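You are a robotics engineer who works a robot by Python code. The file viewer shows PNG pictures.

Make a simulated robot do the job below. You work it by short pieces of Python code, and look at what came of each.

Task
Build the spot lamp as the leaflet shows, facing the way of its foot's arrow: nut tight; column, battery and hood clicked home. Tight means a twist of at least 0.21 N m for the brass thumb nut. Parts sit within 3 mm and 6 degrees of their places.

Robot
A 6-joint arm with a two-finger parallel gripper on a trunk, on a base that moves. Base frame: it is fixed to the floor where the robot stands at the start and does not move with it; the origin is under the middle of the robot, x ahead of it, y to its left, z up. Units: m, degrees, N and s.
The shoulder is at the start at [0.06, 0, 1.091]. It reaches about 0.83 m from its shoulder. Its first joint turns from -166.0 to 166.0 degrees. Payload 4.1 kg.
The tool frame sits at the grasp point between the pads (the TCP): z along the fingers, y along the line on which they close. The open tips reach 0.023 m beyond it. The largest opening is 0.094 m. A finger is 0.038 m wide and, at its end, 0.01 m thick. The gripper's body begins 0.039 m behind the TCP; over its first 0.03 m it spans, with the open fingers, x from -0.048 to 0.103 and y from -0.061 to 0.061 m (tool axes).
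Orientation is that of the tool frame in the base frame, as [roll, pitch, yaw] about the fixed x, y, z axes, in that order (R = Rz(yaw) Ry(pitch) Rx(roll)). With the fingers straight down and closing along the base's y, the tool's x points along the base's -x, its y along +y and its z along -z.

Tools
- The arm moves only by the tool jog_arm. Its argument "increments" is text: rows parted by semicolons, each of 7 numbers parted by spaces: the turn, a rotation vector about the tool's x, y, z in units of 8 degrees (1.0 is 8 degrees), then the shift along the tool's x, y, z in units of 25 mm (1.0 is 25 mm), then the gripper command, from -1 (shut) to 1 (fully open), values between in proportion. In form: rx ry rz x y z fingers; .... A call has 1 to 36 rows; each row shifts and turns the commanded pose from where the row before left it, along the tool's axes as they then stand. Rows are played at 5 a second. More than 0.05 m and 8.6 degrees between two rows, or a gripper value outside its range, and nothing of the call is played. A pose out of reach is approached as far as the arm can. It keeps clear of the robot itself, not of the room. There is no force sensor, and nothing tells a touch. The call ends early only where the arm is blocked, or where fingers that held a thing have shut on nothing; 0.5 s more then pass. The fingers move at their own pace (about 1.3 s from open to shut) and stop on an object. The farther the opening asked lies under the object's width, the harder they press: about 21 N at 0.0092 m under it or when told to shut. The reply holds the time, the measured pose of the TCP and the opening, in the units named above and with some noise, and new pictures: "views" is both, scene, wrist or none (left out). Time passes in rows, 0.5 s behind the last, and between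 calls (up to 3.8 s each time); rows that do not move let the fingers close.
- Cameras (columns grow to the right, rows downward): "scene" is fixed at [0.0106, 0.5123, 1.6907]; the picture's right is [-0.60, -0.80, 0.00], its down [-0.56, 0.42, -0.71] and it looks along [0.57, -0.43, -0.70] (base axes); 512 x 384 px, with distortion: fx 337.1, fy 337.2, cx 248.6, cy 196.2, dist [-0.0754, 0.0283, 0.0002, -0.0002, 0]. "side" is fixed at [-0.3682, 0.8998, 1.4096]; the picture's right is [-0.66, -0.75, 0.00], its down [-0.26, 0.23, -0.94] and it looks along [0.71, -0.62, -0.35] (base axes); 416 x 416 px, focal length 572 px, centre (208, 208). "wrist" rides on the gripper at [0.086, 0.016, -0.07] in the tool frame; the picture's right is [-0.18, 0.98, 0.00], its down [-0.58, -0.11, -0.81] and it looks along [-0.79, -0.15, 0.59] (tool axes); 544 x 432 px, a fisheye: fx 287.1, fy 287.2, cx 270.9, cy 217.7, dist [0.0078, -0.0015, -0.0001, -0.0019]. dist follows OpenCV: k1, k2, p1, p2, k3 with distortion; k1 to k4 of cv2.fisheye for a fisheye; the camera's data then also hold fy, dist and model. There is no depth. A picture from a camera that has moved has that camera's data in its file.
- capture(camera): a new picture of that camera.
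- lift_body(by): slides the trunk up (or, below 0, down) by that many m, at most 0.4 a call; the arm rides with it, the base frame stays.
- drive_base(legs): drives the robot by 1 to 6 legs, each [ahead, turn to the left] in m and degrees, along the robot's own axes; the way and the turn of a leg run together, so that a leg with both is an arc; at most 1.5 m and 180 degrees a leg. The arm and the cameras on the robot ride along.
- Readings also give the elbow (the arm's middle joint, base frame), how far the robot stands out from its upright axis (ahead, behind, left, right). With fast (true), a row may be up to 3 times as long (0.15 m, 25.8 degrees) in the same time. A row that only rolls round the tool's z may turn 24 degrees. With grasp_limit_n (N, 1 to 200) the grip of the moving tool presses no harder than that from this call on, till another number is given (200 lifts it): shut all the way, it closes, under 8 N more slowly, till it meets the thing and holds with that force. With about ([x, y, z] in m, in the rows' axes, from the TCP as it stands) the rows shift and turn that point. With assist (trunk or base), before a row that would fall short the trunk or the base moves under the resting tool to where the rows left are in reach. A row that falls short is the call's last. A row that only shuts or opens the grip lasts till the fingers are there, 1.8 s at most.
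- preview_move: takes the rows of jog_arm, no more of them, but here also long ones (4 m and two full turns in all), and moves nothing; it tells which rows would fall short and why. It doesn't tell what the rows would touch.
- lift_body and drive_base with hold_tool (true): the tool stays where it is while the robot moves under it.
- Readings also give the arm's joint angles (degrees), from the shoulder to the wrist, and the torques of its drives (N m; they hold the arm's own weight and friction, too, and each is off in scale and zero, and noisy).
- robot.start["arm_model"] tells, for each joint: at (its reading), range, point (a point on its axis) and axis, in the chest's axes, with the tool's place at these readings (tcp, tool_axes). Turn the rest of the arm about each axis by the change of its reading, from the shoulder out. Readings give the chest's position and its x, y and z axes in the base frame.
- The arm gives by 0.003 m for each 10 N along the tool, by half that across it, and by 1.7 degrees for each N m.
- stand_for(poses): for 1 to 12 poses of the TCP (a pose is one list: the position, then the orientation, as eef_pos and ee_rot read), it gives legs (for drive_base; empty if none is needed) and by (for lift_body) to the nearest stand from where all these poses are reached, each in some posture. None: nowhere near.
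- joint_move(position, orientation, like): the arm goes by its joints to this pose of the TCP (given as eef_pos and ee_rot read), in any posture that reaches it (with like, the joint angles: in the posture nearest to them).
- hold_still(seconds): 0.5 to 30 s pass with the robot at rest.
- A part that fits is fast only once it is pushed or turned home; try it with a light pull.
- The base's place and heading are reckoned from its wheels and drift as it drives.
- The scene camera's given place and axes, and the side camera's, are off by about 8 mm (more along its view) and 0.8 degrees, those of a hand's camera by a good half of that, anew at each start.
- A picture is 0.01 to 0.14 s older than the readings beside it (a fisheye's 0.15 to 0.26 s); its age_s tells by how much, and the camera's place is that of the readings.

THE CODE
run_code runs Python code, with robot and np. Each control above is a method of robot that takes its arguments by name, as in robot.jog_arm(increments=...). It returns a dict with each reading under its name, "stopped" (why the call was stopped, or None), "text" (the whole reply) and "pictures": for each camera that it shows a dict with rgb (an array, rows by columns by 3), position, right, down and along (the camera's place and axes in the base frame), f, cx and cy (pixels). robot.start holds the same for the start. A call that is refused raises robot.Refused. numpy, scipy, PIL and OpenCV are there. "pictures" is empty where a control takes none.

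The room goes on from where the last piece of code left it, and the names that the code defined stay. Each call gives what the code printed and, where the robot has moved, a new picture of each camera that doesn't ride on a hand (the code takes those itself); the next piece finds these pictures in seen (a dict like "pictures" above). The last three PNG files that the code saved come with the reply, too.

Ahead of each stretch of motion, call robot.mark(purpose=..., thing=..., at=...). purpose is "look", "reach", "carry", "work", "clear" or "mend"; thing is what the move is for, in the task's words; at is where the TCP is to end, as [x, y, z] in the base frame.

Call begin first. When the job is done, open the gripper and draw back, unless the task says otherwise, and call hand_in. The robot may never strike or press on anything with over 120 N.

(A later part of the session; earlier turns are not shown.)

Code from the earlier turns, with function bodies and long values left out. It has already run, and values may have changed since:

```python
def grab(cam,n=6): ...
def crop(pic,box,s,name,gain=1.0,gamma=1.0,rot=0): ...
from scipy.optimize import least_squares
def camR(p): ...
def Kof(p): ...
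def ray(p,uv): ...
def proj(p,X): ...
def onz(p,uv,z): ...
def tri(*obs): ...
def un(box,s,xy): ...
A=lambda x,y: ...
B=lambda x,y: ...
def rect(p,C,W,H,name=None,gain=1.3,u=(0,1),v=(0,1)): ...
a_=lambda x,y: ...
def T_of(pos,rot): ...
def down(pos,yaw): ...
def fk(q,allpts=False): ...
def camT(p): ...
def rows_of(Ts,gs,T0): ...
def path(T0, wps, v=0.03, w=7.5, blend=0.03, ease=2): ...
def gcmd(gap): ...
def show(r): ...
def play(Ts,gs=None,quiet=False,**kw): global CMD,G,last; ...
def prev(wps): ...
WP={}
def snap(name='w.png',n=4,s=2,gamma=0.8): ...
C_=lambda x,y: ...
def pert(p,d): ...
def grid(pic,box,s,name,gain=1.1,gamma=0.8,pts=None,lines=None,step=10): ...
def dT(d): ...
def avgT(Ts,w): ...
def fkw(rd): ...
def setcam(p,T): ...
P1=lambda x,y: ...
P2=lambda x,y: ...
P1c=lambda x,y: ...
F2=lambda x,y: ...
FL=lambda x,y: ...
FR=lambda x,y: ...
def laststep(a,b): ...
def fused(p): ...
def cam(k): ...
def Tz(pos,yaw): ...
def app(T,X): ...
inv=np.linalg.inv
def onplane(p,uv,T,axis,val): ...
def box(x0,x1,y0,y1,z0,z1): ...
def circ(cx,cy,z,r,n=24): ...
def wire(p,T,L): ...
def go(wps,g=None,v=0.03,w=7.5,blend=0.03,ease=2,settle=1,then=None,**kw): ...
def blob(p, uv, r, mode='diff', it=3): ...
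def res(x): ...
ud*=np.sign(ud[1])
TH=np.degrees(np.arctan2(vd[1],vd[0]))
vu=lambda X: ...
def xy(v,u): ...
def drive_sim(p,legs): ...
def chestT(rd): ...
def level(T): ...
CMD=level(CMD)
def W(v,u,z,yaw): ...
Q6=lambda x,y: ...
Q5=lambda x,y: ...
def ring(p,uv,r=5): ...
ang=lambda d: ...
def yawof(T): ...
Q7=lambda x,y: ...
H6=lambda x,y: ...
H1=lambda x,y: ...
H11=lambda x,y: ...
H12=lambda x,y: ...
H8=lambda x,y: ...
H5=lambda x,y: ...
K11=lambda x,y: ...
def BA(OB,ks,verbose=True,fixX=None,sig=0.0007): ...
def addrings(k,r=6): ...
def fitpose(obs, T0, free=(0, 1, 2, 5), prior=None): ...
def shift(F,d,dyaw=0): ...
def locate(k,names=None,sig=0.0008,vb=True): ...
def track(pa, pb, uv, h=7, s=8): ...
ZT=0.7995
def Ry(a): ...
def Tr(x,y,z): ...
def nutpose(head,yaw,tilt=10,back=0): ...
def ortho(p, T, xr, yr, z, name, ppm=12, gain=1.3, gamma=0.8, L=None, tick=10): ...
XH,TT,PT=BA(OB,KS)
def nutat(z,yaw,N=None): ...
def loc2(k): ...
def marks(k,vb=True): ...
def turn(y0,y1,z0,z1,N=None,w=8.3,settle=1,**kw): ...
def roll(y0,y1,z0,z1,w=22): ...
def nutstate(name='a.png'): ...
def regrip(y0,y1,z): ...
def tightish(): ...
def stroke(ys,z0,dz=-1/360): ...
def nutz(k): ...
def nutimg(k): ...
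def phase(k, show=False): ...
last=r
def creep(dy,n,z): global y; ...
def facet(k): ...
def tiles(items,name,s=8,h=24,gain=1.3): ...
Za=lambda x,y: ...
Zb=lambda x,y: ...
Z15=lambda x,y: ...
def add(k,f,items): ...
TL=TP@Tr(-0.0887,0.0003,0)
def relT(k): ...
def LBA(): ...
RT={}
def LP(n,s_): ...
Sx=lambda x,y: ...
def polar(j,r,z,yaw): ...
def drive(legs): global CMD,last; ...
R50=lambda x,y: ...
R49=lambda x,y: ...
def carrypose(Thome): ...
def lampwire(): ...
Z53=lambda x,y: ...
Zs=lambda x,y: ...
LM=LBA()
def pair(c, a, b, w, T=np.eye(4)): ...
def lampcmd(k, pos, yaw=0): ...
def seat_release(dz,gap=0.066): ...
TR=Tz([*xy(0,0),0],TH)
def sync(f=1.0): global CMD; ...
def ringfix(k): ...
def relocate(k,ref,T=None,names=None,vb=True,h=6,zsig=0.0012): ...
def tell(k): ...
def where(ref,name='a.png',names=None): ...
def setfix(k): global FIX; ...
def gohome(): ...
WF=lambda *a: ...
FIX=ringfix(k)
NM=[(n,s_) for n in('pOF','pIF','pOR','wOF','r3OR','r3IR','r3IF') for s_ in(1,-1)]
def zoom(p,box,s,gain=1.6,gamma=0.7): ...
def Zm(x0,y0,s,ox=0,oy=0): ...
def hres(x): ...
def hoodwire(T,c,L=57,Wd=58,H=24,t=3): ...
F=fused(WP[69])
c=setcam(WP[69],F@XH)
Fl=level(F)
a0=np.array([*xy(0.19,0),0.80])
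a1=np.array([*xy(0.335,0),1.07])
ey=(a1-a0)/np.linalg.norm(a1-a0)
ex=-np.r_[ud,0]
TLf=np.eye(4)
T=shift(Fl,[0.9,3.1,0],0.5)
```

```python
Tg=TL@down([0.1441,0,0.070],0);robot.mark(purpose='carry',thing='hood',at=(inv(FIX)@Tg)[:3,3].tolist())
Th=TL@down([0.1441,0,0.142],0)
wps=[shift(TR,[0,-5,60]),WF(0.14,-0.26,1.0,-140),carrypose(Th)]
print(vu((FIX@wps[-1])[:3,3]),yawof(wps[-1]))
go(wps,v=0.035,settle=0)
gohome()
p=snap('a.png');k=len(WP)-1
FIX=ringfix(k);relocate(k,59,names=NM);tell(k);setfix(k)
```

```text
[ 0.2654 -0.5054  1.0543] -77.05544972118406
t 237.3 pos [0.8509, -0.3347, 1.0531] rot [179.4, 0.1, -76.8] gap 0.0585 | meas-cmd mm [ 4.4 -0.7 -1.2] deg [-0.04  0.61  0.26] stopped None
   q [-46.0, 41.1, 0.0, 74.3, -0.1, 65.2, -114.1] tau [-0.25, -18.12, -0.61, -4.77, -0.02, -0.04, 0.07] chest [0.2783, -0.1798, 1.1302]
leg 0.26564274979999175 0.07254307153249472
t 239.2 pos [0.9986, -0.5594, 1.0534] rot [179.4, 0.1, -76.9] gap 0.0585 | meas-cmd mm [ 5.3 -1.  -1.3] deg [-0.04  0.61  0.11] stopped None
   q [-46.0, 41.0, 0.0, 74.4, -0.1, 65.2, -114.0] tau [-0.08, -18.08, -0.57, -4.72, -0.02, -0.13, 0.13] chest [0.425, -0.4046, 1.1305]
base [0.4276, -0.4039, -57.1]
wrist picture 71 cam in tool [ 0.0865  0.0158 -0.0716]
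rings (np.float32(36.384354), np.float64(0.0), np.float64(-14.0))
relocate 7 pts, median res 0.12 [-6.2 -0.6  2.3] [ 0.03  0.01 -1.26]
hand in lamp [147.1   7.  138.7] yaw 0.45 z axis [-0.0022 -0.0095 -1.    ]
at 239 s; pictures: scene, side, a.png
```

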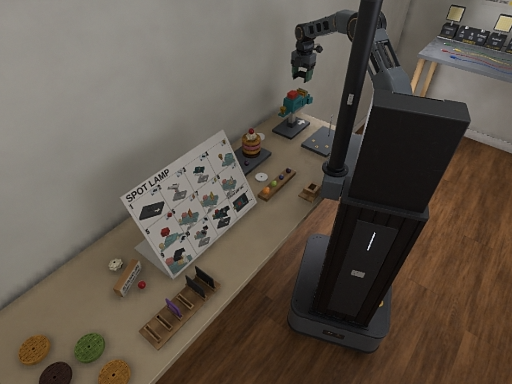

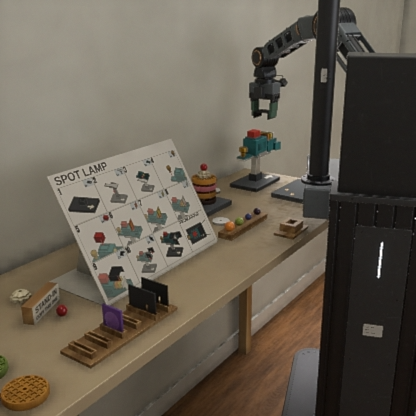

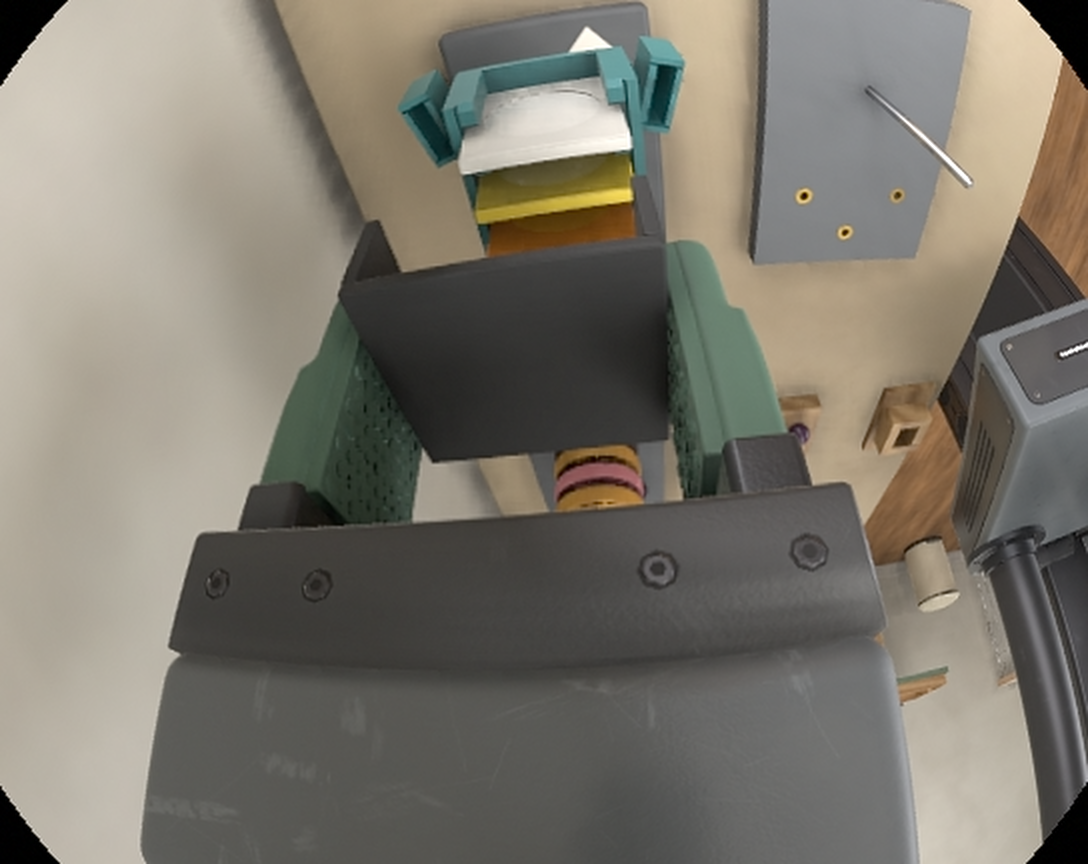

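```python
grid(WP[70],(160,80,340,160),7,'a.png',gain=2)
grid(WP[71],(200,190,345,245),8,'b.png',gain=2)
print({n:np.round(LP(n,1)*1000,1).tolist() for n in LM})
```

```text
{'hole': [0.0, 0.0, 6.0], 'pIF': [176.5, 36.2, 28.8], 'pIR': [151.7, 29.9, 28.7], 'pOF': [174.0, 46.7, 28.7], 'pOFb': [175.4, 45.4, -0.0], 'pOR': [149.1, 40.1, 28.7], 'pORb': [149.3, 40.3, 0.0], 'r0IF': [121.7, 20.2, 40.3], 'r0OF': [121.5, 25.4, 40.2], 'r1IF': [139.1, 20.4, 40.3], 'r1IR': [131.2, 20.3, 40.3], 'r1OF': [139.2, 25.3, 40.4], 'r1OR': [131.2, 25.4, 40.4], 'r2IF': [157.0, 20.2, 40.3], 'r2IR': [149.0, 20.4, 40.3], 'r2OF': [157.0, 25.3, 40.3], 'r2OR': [149.2, 25.3, 40.3], 'r3IF': [172.2, 20.3, 40.3], 'r3IR': [166.8, 20.4, 40.3], 'r3OF': [172.1, 25.3, 40.2], 'r3OR': [166.9, 25.4, 40.3], 'tB': [43.5, 19.4, 62.0], 'tF': [90.0, 19.3, 61.9], 'tail': [-14.6, 15.7, 5.8], 'v1b': [97.9, 30.0, 23.0], 'v1t': [100.0, 28.4, 42.2], 'v7b': [50.4, 28.5, 18.5], 'v7t': [50.5, 28.1, 40.9], 'wIF': [173.9, 26.2, 40.3], 'wIR': [114.4, 26.6, 40.3], 'wOF': [174.1, 29.4, 40.3], 'wOR': [114.5, 29.8, 40.4], 'wORb': [114.7, 29.0, 0.0]}
at 239 s; pictures: a.png, b.png
```

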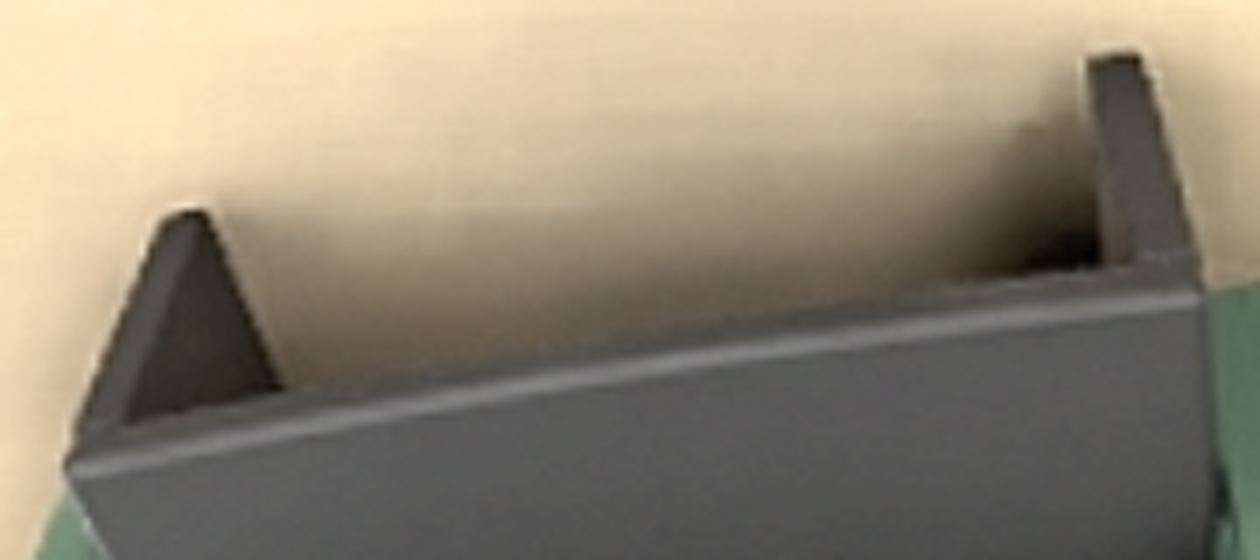

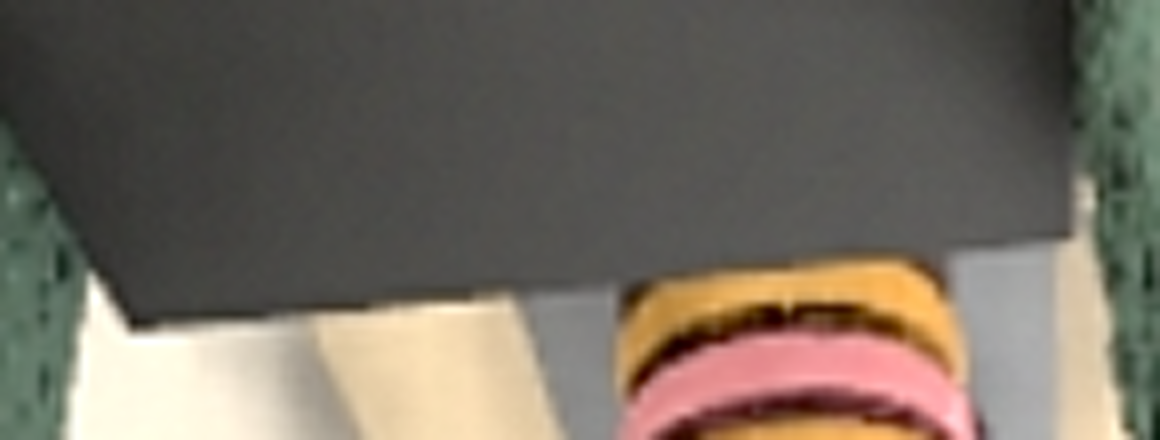

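```python
za=Zm(160,80,7);zb=Zm(200,190,8);ct=setcam(WP[71],XH)
O=[((1,-1,0),za(62,472)),((1,1,0),za(1205,296)),((-1,-1,0),zb(131,332)),((-1,1,0),zb(1072,238)),((1,-1,1),za(160,213)),((1,1,1),za(1143,50))]
def hr(x):
    T=Tz(x[:3],x[3]);return np.concatenate([proj(ct,app(T,np.array([s[0]*x[4]/2,s[1]*0.0593/2,s[2]*x[5]])))-u for s,u in O])
s=least_squares(hr,[0,0,0.006,0,0.055,0.024],x_scale=[.001,.001,.001,1,.001,.001]);print(s.x*1000,np.round(s.fun,2));HH=s.x
print('tcp above table',fused(WP[70])[2,3]-ZT)
for uv in (za(207,203),za(1085,54)):
    d=ray(ct,uv);print(1000*(ct['position']+d*(HH[2]+HH[5]-ct['position'][2])/d[...,2]))
```

```text
[  1.0431  -0.4426   6.9413 429.9026  56.6986  24.9192] [-0.38 -0.18  0.31 -0.18 -0.15 -0.12  0.28  0.19  0.54  0.15 -0.58  0.26]
tcp above table 0.029567186944543078
[ 29.6623 -26.9037  31.8605]
[29.4132 26.3163 31.8605]
at 239 s; pictures: none, as the robot has not moved
```

```python
sync(0.6)
go(lampcmd(71,[142,-0.3,98],0.2),v=0.02,settle=2)
k=where(60,names=NM)
c=setcam(WP[k],RT[k]@XH)
```

```text
sync [ 4.9 -1.1 -0.7]
t 240.7 pos [0.9896, -0.5564, 1.0135] rot [179.4, 0.1, -76.9] gap 0.0585 | meas-cmd mm [ 1.5 -0.7 -0.1] deg [-0.04  0.61  0.25] stopped None
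   q [-46.2, 42.6, 0.0, 79.1, -0.1, 58.8, -113.9] tau [-0.23, -18.18, -0.51, -4.91, 0.04, 0.14, 0.04] chest [0.425, -0.4045, 1.1305]
wrist picture 72 cam in tool [ 0.0877  0.0159 -0.0691]
relocate 9 pts, median res 0.19 [-0.6  0.1  0.5] [-0.02 -0.04 -0.18]
hand in lamp [141.9  -0.6  99.2] yaw 0.67 z axis [-0.0027 -0.0096 -1.    ]
at 241 s; pictures: scene, side, a.png
```

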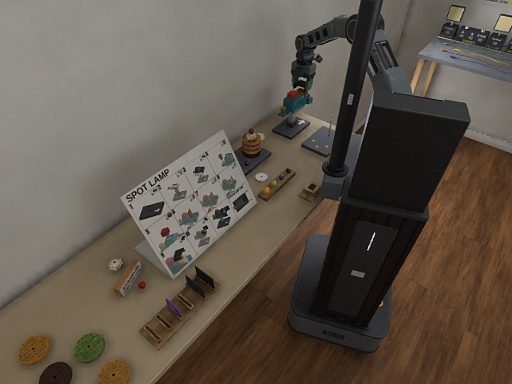

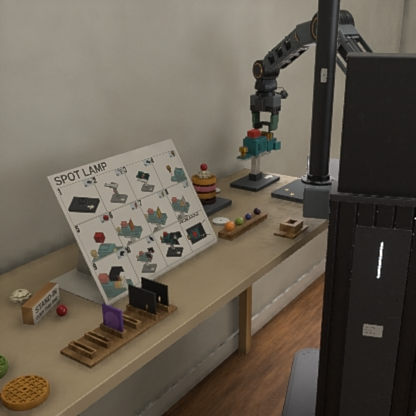

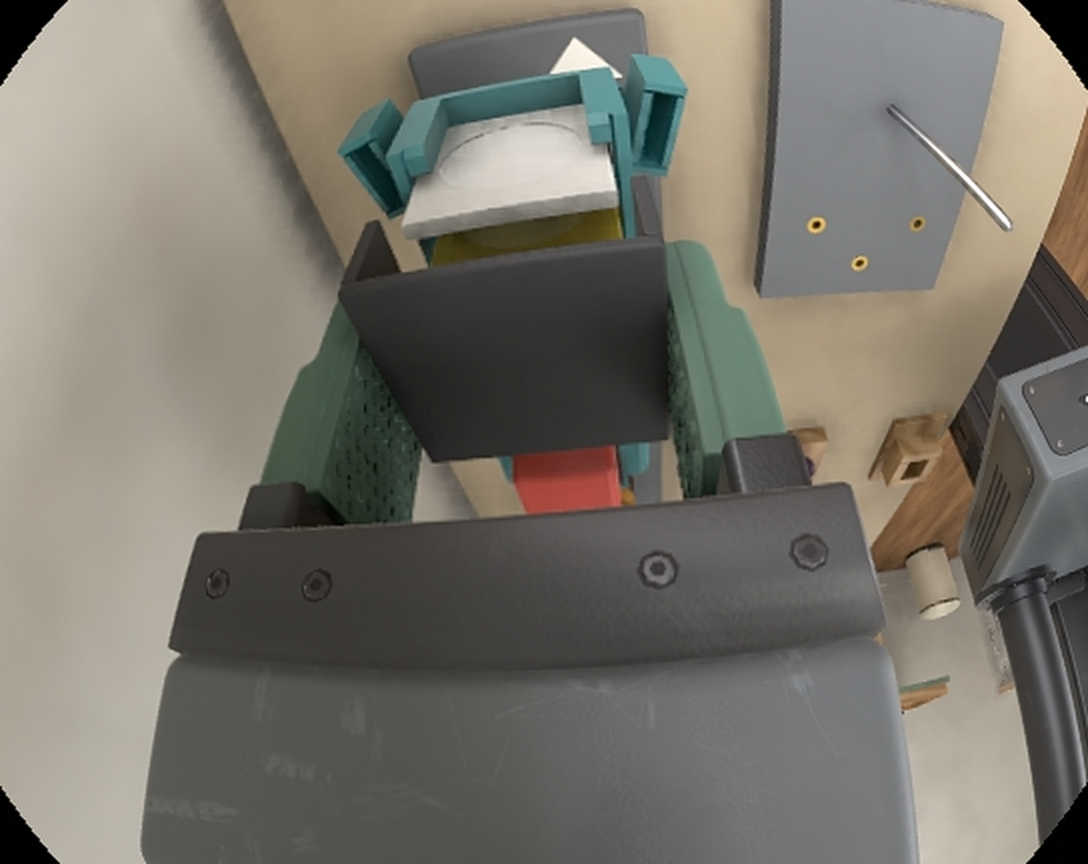

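```python
for uv in ((402,224),(617,191),(406,239),(618,206)): print(np.round(onz(c,F2(*uv),0.060)*1000,1))
go(lampcmd(72,[142,-0.3,73.5],0.67),v=0.010,settle=2)
k=where(72,names=NM)
grid(WP[k],(150,30,360,170),6,'b.png',gain=1.6)
```

```text
[164.2  24.7  60. ]
[163.7 -24.3  60. ]
[160.   25.1  60. ]
[159.7 -24.2  60. ]
t 242.2 pos [0.9897, -0.5576, 0.9879] rot [179.4, 0.1, -76.9] gap 0.0585 | meas-cmd mm [ 1.4 -1.8 -0. ] deg [-0.04  0.61  0.26] stopped None
   q [-46.2, 44.9, 0.0, 79.8, -0.1, 56.0, -113.8] tau [-0.35, -18.39, -0.5, -4.63, -0.02, -0.06, 0.07] chest [0.425, -0.4046, 1.1305]
wrist picture 73 cam in tool [ 0.0867  0.0147 -0.0701]
relocate 12 pts, median res 0.26 [-0.4 -0.4 -0.2] [ 0.01  0.07 -0.22]
hand in lamp [142.3  -0.2  74.7] yaw 0.69 z axis [-0.0014 -0.0111 -0.9999]
at 242 s; pictures: scene, side, a.png, b.png
```

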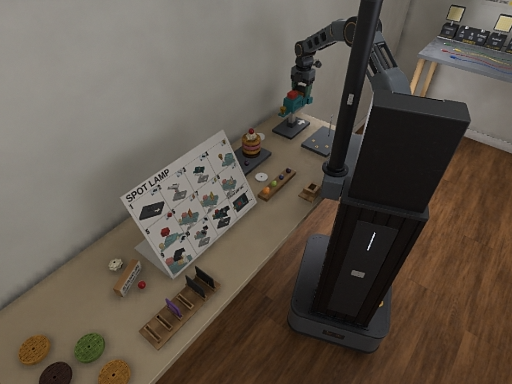

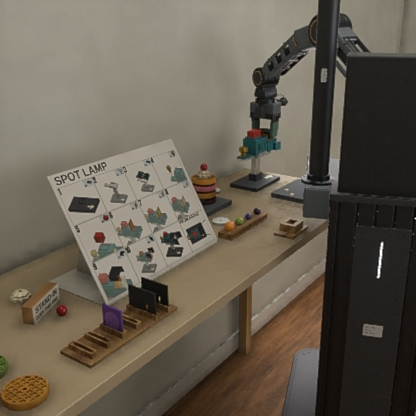

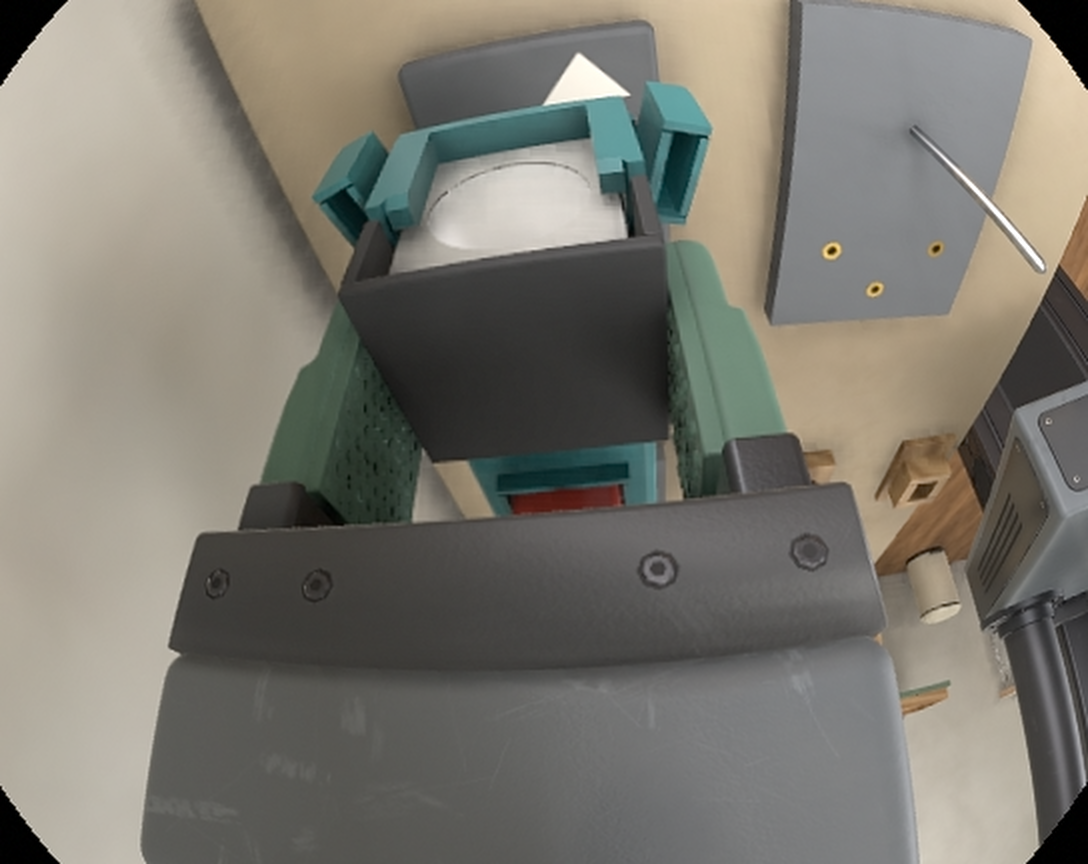

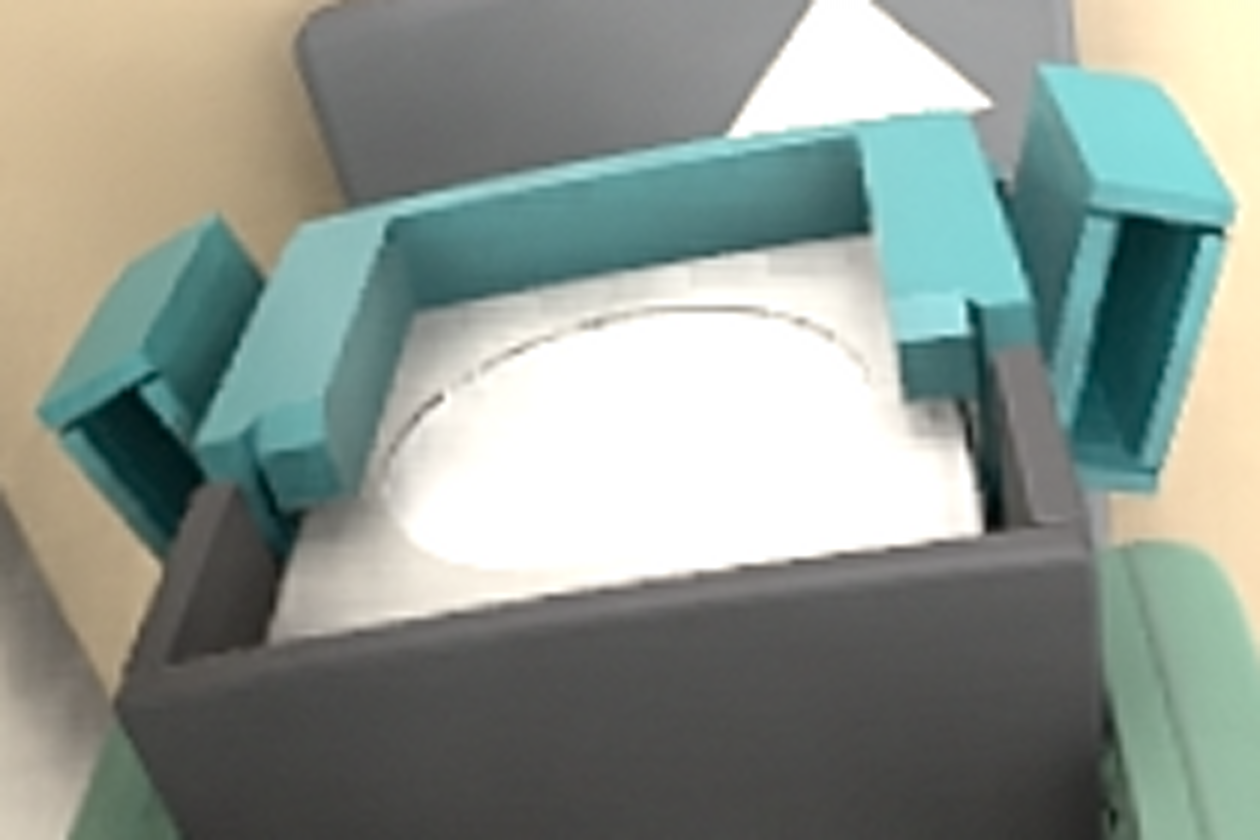

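```python
T0h=CMD.copy();robot.mark(purpose='work',thing='hood',at=shift(TL,[0,0,-4.2])[:3,3].tolist())
Ts=[shift(TL,[-0.2,0,-z]) for z in (3,5.5,7.5,9,10,10)]
play(Ts)
k=where(73,names=NM)
grid(WP[k],(150,30,360,170),6,'b.png',gain=1.6)
```

```text
t 243.5 pos [0.9907, -0.5561, 0.9836] rot [-179.9, -0.1, -76.8] gap 0.0585 | meas-cmd mm [ 2.4 -0.5  5.7] deg [-0.07 -0.12  0.36] stopped None
   q [-46.2, 45.1, 0.0, 80.2, -0.2, 54.7, -113.7] tau [0.15, -10.96, -0.56, -2.03, 0.01, 0.57, 0.04] chest [0.4235, -0.404, 1.1304]
wrist picture 74 cam in tool [ 0.0867  0.0162 -0.0708]
relocate 13 pts, median res 0.23 [-0.8 -0.4 -0. ] [ 0.03 -0.06 -0.17]
hand in lamp [141.2  -0.   70.7] yaw 0.62 z axis [ 0.0016  0.0002 -1.    ]
at 244 s; pictures: scene, side, a.png, b.png
```

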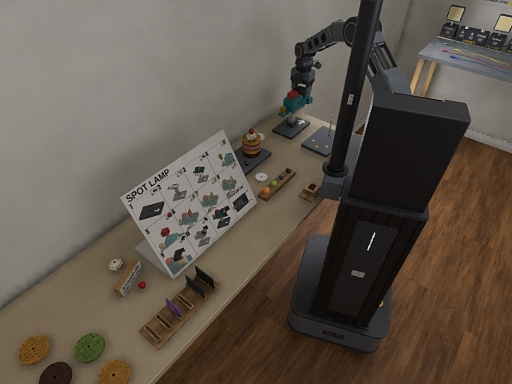

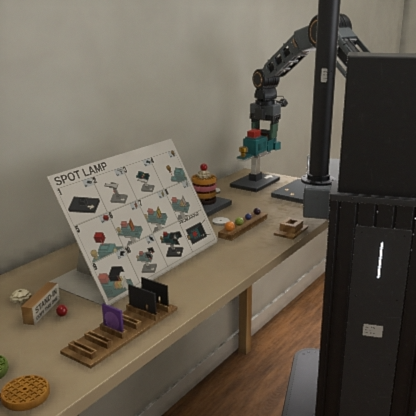

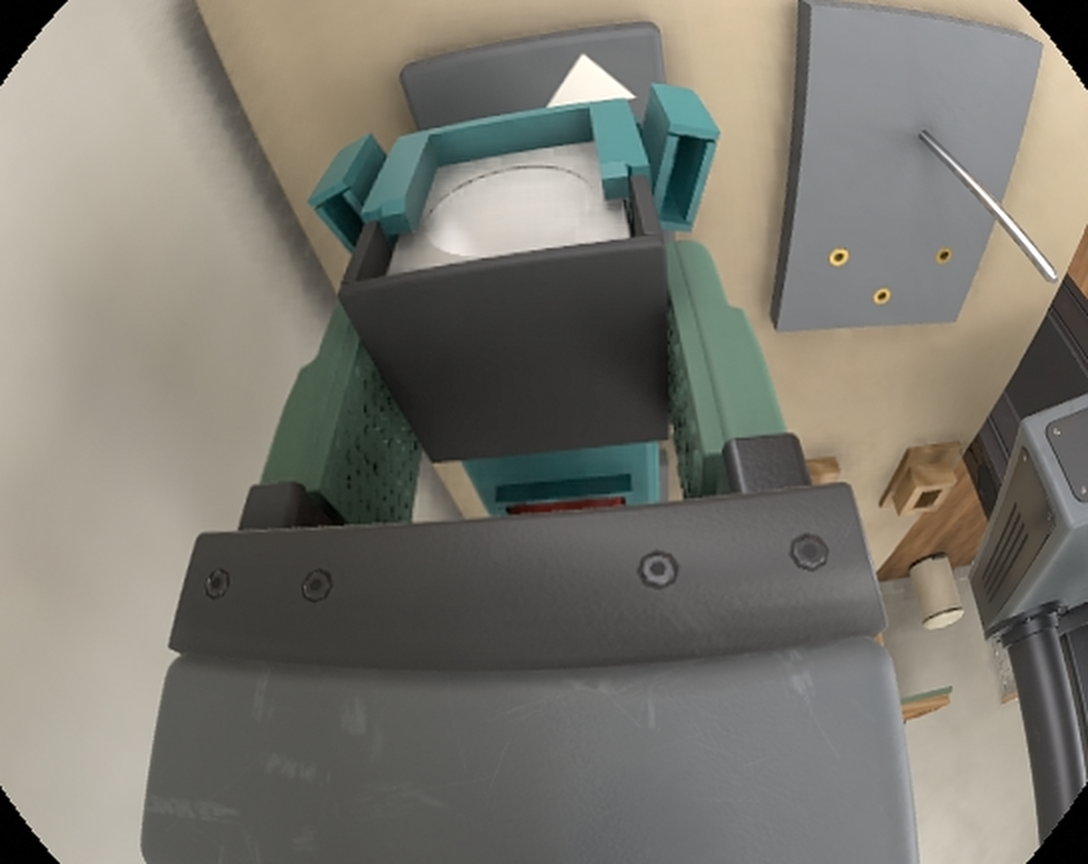

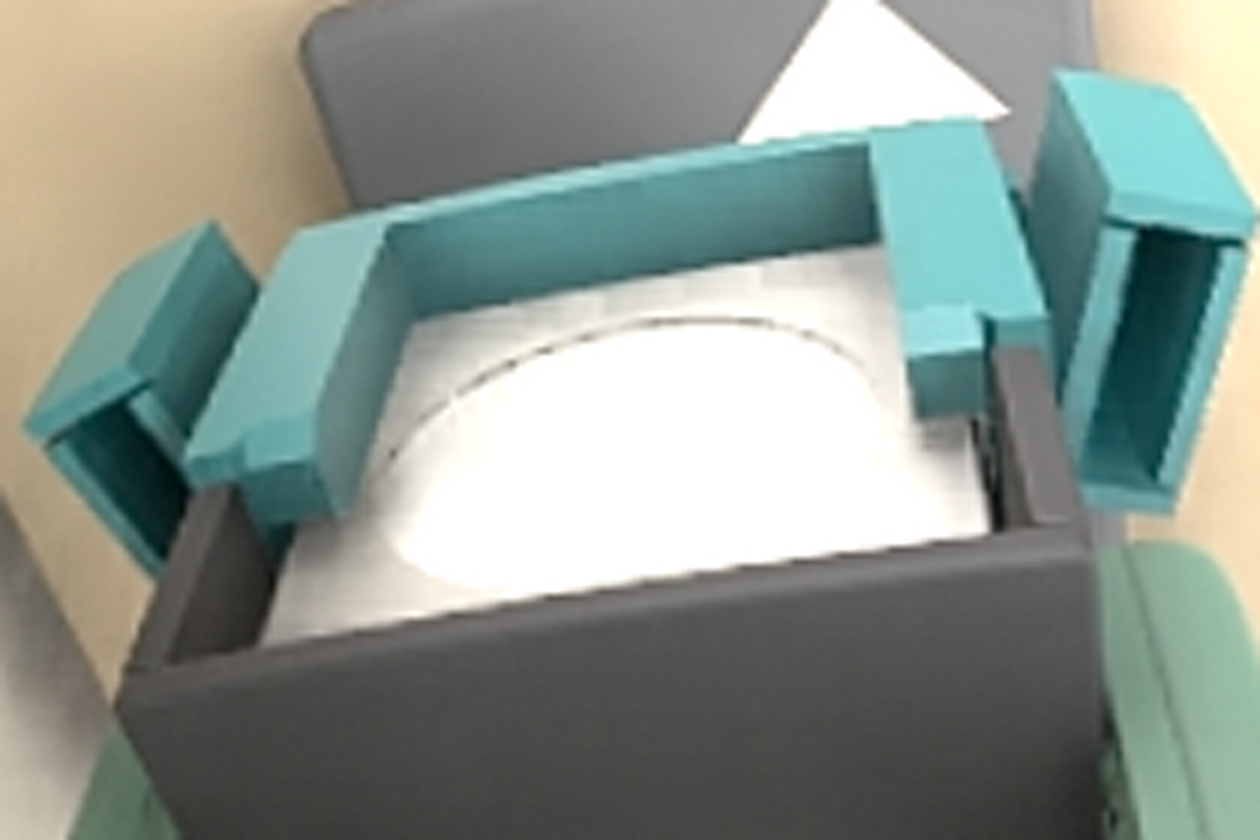

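```python
Ts=[shift(TL,[0,0,z]) for z in (3.5,6.5,8.5,9,9)]
play(Ts)
k=where(74,names=NM)
grid(WP[k],(150,30,360,170),6,'b.png',gain=1.6)
```

```text
t 244.6 pos [0.9907, -0.556, 0.9837] rot [180.0, -0.1, -76.8] gap 0.0585 | meas-cmd mm [ 2.4 -0.4 -3.2] deg [-0.1  -0.02  0.36] stopped None
   q [-46.2, 44.8, 0.0, 80.6, -0.2, 54.6, -113.7] tau [0.22, -20.09, -0.7, -4.65, -0.09, 1.14, 0.01] chest [0.4255, -0.405, 1.1308]
wrist picture 75 cam in tool [ 0.0868  0.0163 -0.0707]
relocate 14 pts, median res 0.01 [-1.2 -0.3  0.2] [ 0.01 -0.   -0.17]
hand in lamp [141.2   0.   70.6] yaw 0.62 z axis [ 0.0022 -0.0012 -1.    ]
at 245 s; pictures: scene, side, a.png, b.png
```

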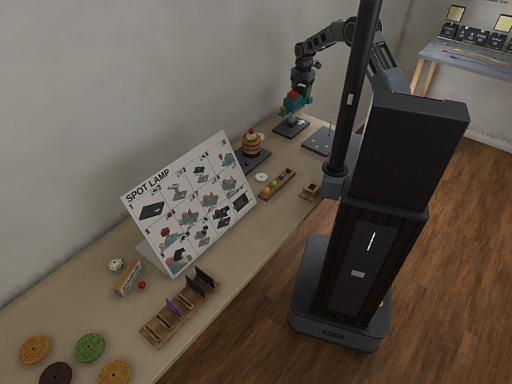

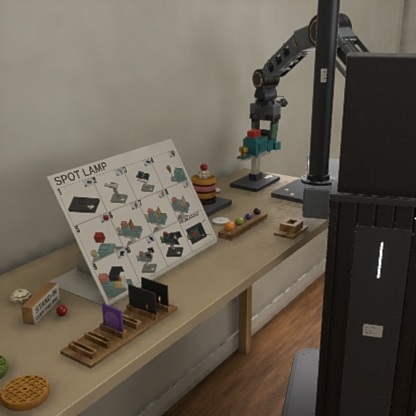

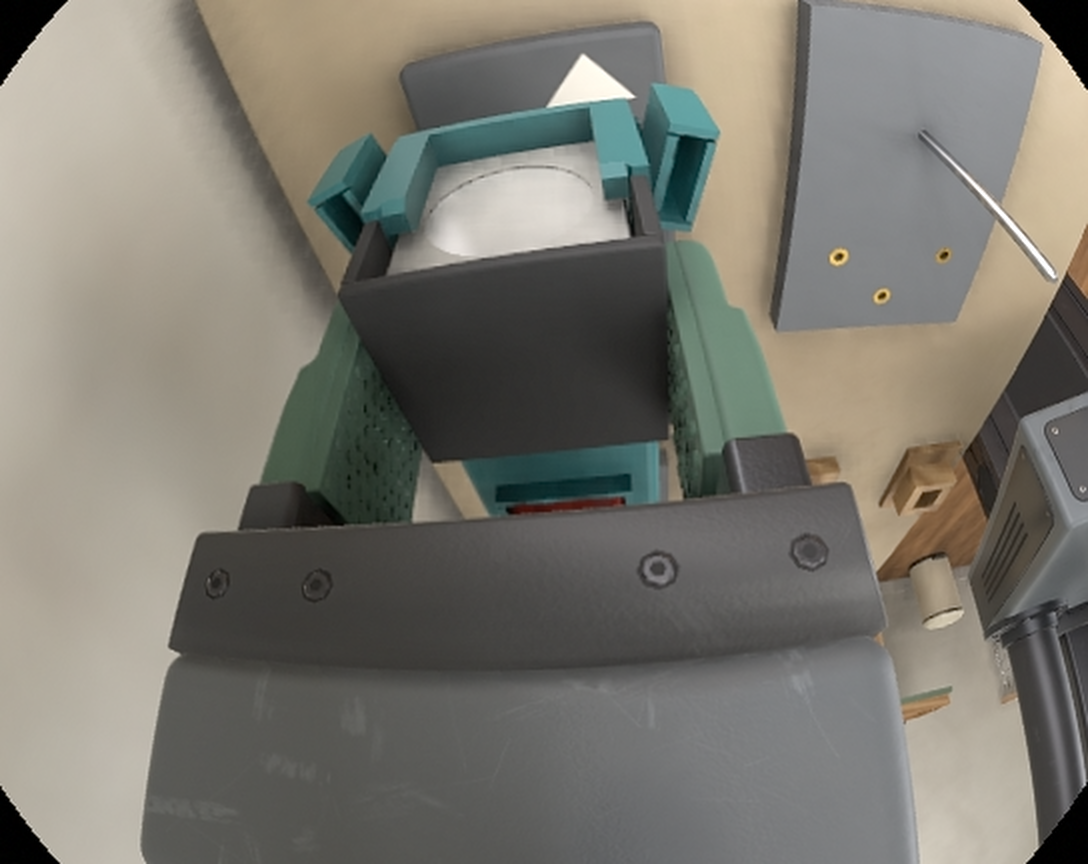

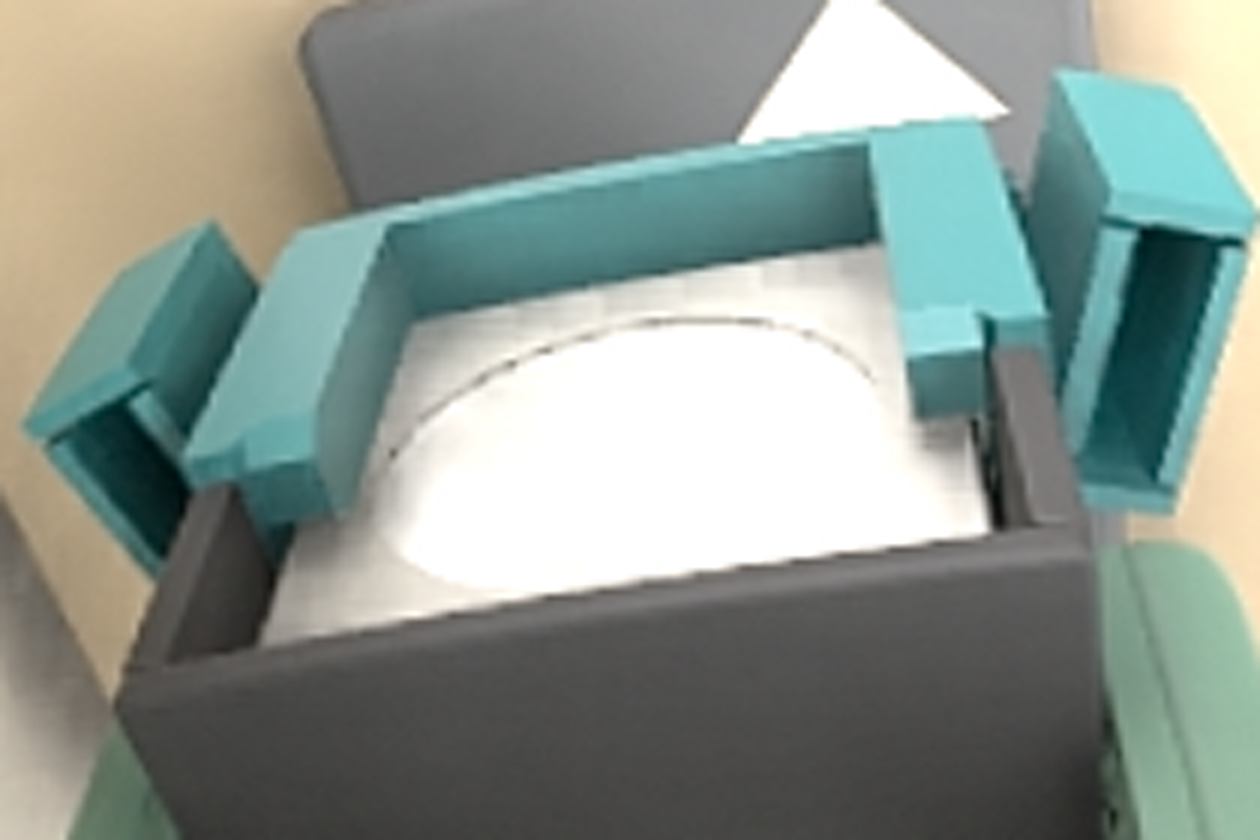

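```python
Tm=down(fused(WP[75])[:3,3]+[-0.001,0.0005,0],yawof(CMD))
T=Tm.copy();T[2,3]+=0.06;robot.mark(purpose='clear',thing='hood',at=T[:3,3].tolist())
play([Tm,Tm],[-1,gcmd(0.074)])
go(T,v=0.025)
k=where(71,names=NM);setfix(k)
C=chestT(last)
for d in (0.42,0.46,0.50,0.54):
    C2=FIX@C@Tr(-d,0,0)
    for u in (0.162,0.202):
        P=app(inv(C2),np.array([*xy(0.095,u),0.87]));j1=-np.degrees(np.arctan2(P[1],P[0]-0.06));print(d,u,P,j1,-j1-(TH-yawof(FIX))-237.1)
```

```text
t 245.5 pos [0.9891, -0.5568, 0.9814] rot [179.7, 0.2, -77.0] gap 0.0737 | meas-cmd mm [-0.1 -0.8 -2.6] deg [0.13 0.34 0.16] stopped None
   q [-46.1, 45.2, 0.0, 80.1, 0.0, 55.0, -114.0] tau [-0.07, -17.54, -0.67, -4.81, 0.16, 0.09, -0.03] chest [0.4243, -0.4043, 1.131]
t 246.9 pos [0.9904, -0.5582, 1.0427] rot [179.7, 0.2, -77.0] gap 0.0737 | meas-cmd mm [ 1.2 -2.2 -1.3] deg [0.13 0.34 0.16] stopped None
   q [-46.1, 40.1, 0.0, 77.7, 0.1, 62.6, -114.0] tau [-0.51, -17.85, -0.29, -4.79, 0.02, 0.12, 0.07] chest [0.4243, -0.4044, 1.131]
wrist picture 76 cam in tool [ 0.0847  0.0147 -0.0714]
relocate 11 pts, median res 0.26 [-0.3 -1.2  1.6] [-0.06  0.01 -0.  ]
hand in lamp [142.5   0.9 129.2] yaw 0.43 z axis [-0.0038 -0.0068 -1.    ]
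0.42 0.162 [-0.0943  0.4682 -0.2609] -108.23963123784068 -141.24040367377373
0.42 0.202 [-0.1317  0.4824 -0.2609] -111.67686604305804 -137.80316886855638
0.46 0.162 [-0.0543  0.4682 -0.2609] -103.71898490178648 -145.76105000982793
0.46 0.202 [-0.0917  0.4824 -0.2609] -107.46133872447761 -142.0186961871368
0.5 0.162 [-0.0143  0.4682 -0.2609] -99.01761846598735 -150.46241644562707
0.5 0.202 [-0.0517  0.4824 -0.2609] -103.04162287312526 -146.43841203848916
0.54 0.162 [ 0.0257  0.4682 -0.2609] -94.19083266643304 -155.28920224518137
0.54 0.202 [-0.0117  0.4824 -0.2609] -98.4584608154373 -151.02157409617712
at 247 s; pictures: scene, side, a.png
```

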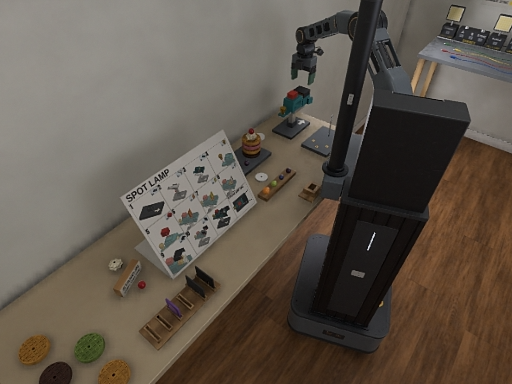

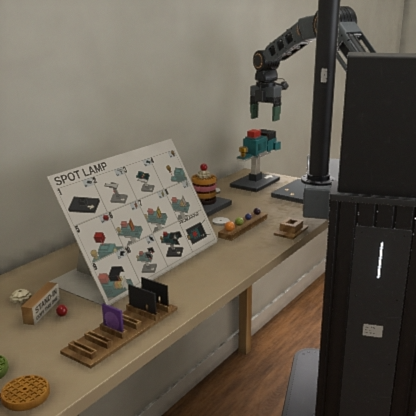

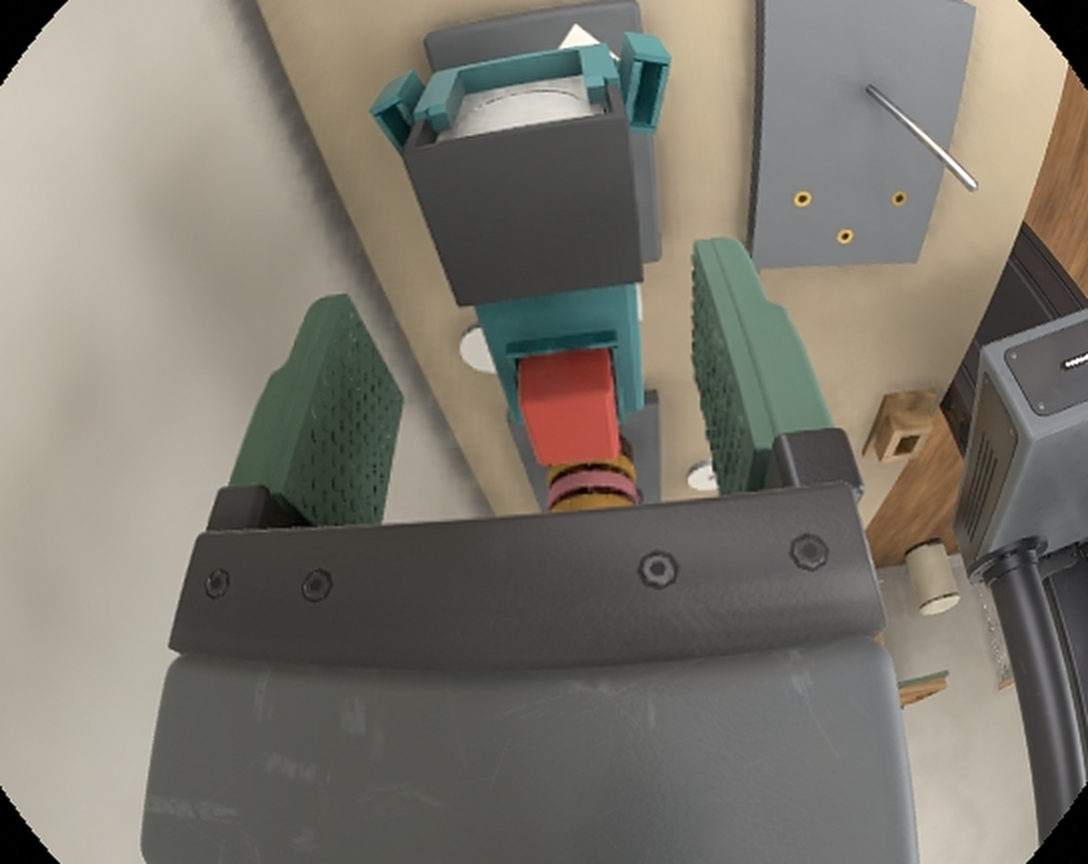

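```python
T=WF(0.096,0.162,0.874,TH);robot.mark(purpose='reach',thing='first barn door',at=T[:3,3].tolist())
drive([[-0.48,0]])
wps=[WF(0.115,-0.04,1.0,-32),WF(0.096,0.150,0.945,TH-4),WF(0.096,0.162,0.918,TH)]
def jointsim(wps):
    C=chestT(last)
    for T_ in path(CMD,wps,0.05,15):
        P=app(inv(C),T_[:3,3]);j1=-np.degrees(np.arctan2(P[1],P[0]-0.06));B=np.array([vu(x) for x in app(FIX@T_,np.array([[0.103,0.061,-0.039],[0.103,-0.061,-0.039],[0.13,0.016,-0.05],[-0.048,-0.061,-0.039],[0.03,0,0.066]]))])
        print(round(j1),round(-j1-yawof(T_)-237.1),np.round(vu((FIX@T_)[:3,3]),3),'leaflet margin',np.round((0.19+(B[:,2]-0.8)*0.537-B[:,0]).min(),3))
jointsim(wps+[T]);prev(wps+[T])
```

```text
t 249.7 pos [0.7419, -0.1734, 1.044] rot [179.6, 0.2, -77.0] gap 0.0737 | meas-cmd mm [2.5 1.  1.1] deg [0.11 0.43 0.26] stopped None
   q [-46.1, 40.2, 0.0, 77.6, 0.1, 62.6, -114.0] tau [-0.31, -17.24, -0.72, -4.69, 0.13, 0.16, 0.02] chest [0.1748, -0.0218, 1.1301]
base [0.1761, -0.0235, -56.9]
-47 -115 [ 0.191 -0.312  1.041] leaflet margin 0.083
-50 -117 [ 0.183 -0.282  1.036] leaflet margin 0.081
-55 -119 [ 0.17  -0.236  1.029] leaflet margin 0.079
-60 -121 [ 0.157 -0.191  1.023] leaflet margin 0.079
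-65 -122 [ 0.144 -0.145  1.016] leaflet margin 0.08
-71 -123 [ 0.132 -0.1    1.009] leaflet margin 0.082
-77 -124 [ 0.119 -0.054  1.002] leaflet margin 0.086
-84 -127 [ 0.112 -0.008  0.991] leaflet margin 0.083
-90 -131 [0.107 0.037 0.978] leaflet margin 0.079
-95 -135 [0.103 0.083 0.964] leaflet margin 0.079
-101 -140 [0.098 0.128 0.951] leaflet margin 0.073
-104 -145 [0.096 0.157 0.921] leaflet margin 0.056
-104 -145 [0.096 0.162 0.89 ] leaflet margin 0.039
-104 -145 [0.096 0.162 0.874] leaflet margin 0.031
every row is in reach
at 250 s; pictures: scene, side
```

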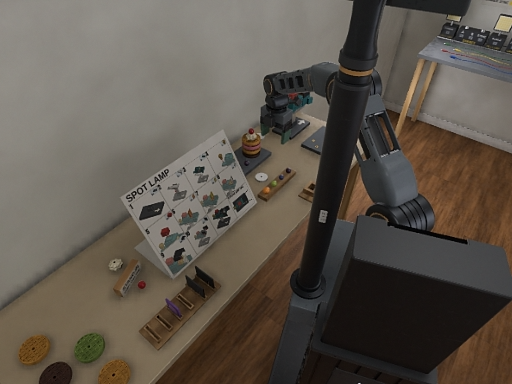

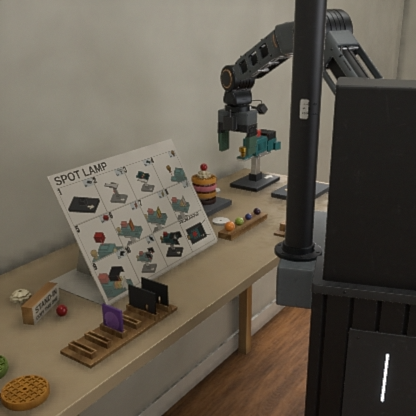

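```python
go(wps,g=gcmd(0.026),v=0.035,settle=2)
p=snap('a.png');k=len(WP)-1
c=setcam(p,FIX@fused(p)@XH)
def doorwire(T,c,t=3.5,L=70.3,H=56,tab=19.6,nw=5.4,nh=26):
    # origin: tab centre, bottom; x toward the flap
    a=-tab/2;prof=[(a,0),(a,H),(a+L,H),(a+L,0),(a+tab+nw,0),(a+tab+nw,nh),(a+tab,nh),(a+tab,0),(a,0)]
    segs=[((p[0],y,p[1]),(q[0],y,q[1])) for y in(-t/2,t/2) for p,q in zip(prof,prof[1:])]+[((p[0],-t/2,p[1]),(p[0],t/2,p[1])) for p in prof[:4]]
    return [proj(c,app(T,np.linspace(a,b,6)/1000)) for a,b in segs]
grid(p,(190,60,370,240),6,'b.png',gain=1.5,lines=doorwire(TR@Tr(0.0628,0.162,0.809),c)+doorwire(TR@Tr(0.0628,0.202,0.809),c))
grid(p,(190,60,370,240),6,'c.png',gain=1.8)
```

```text
t 253.8 pos [0.5371, 0.2798, 0.9207] rot [-179.7, 0.1, 12.8] gap 0.0262 | meas-cmd mm [-0.  -2.5  2.7] deg [0.27 0.16 0.42] stopped None
   q [-103.7, 42.9, 0.0, 97.5, 0.6, 39.6, -146.5] tau [-0.19, -17.01, -0.43, -3.54, 0.12, -0.06, -0.01] chest [0.1748, -0.0219, 1.1301]
wrist picture 77 cam in tool [ 0.0868  0.0171 -0.0695]
at 254 s; pictures: scene, side, a.png, b.png, c.png
```

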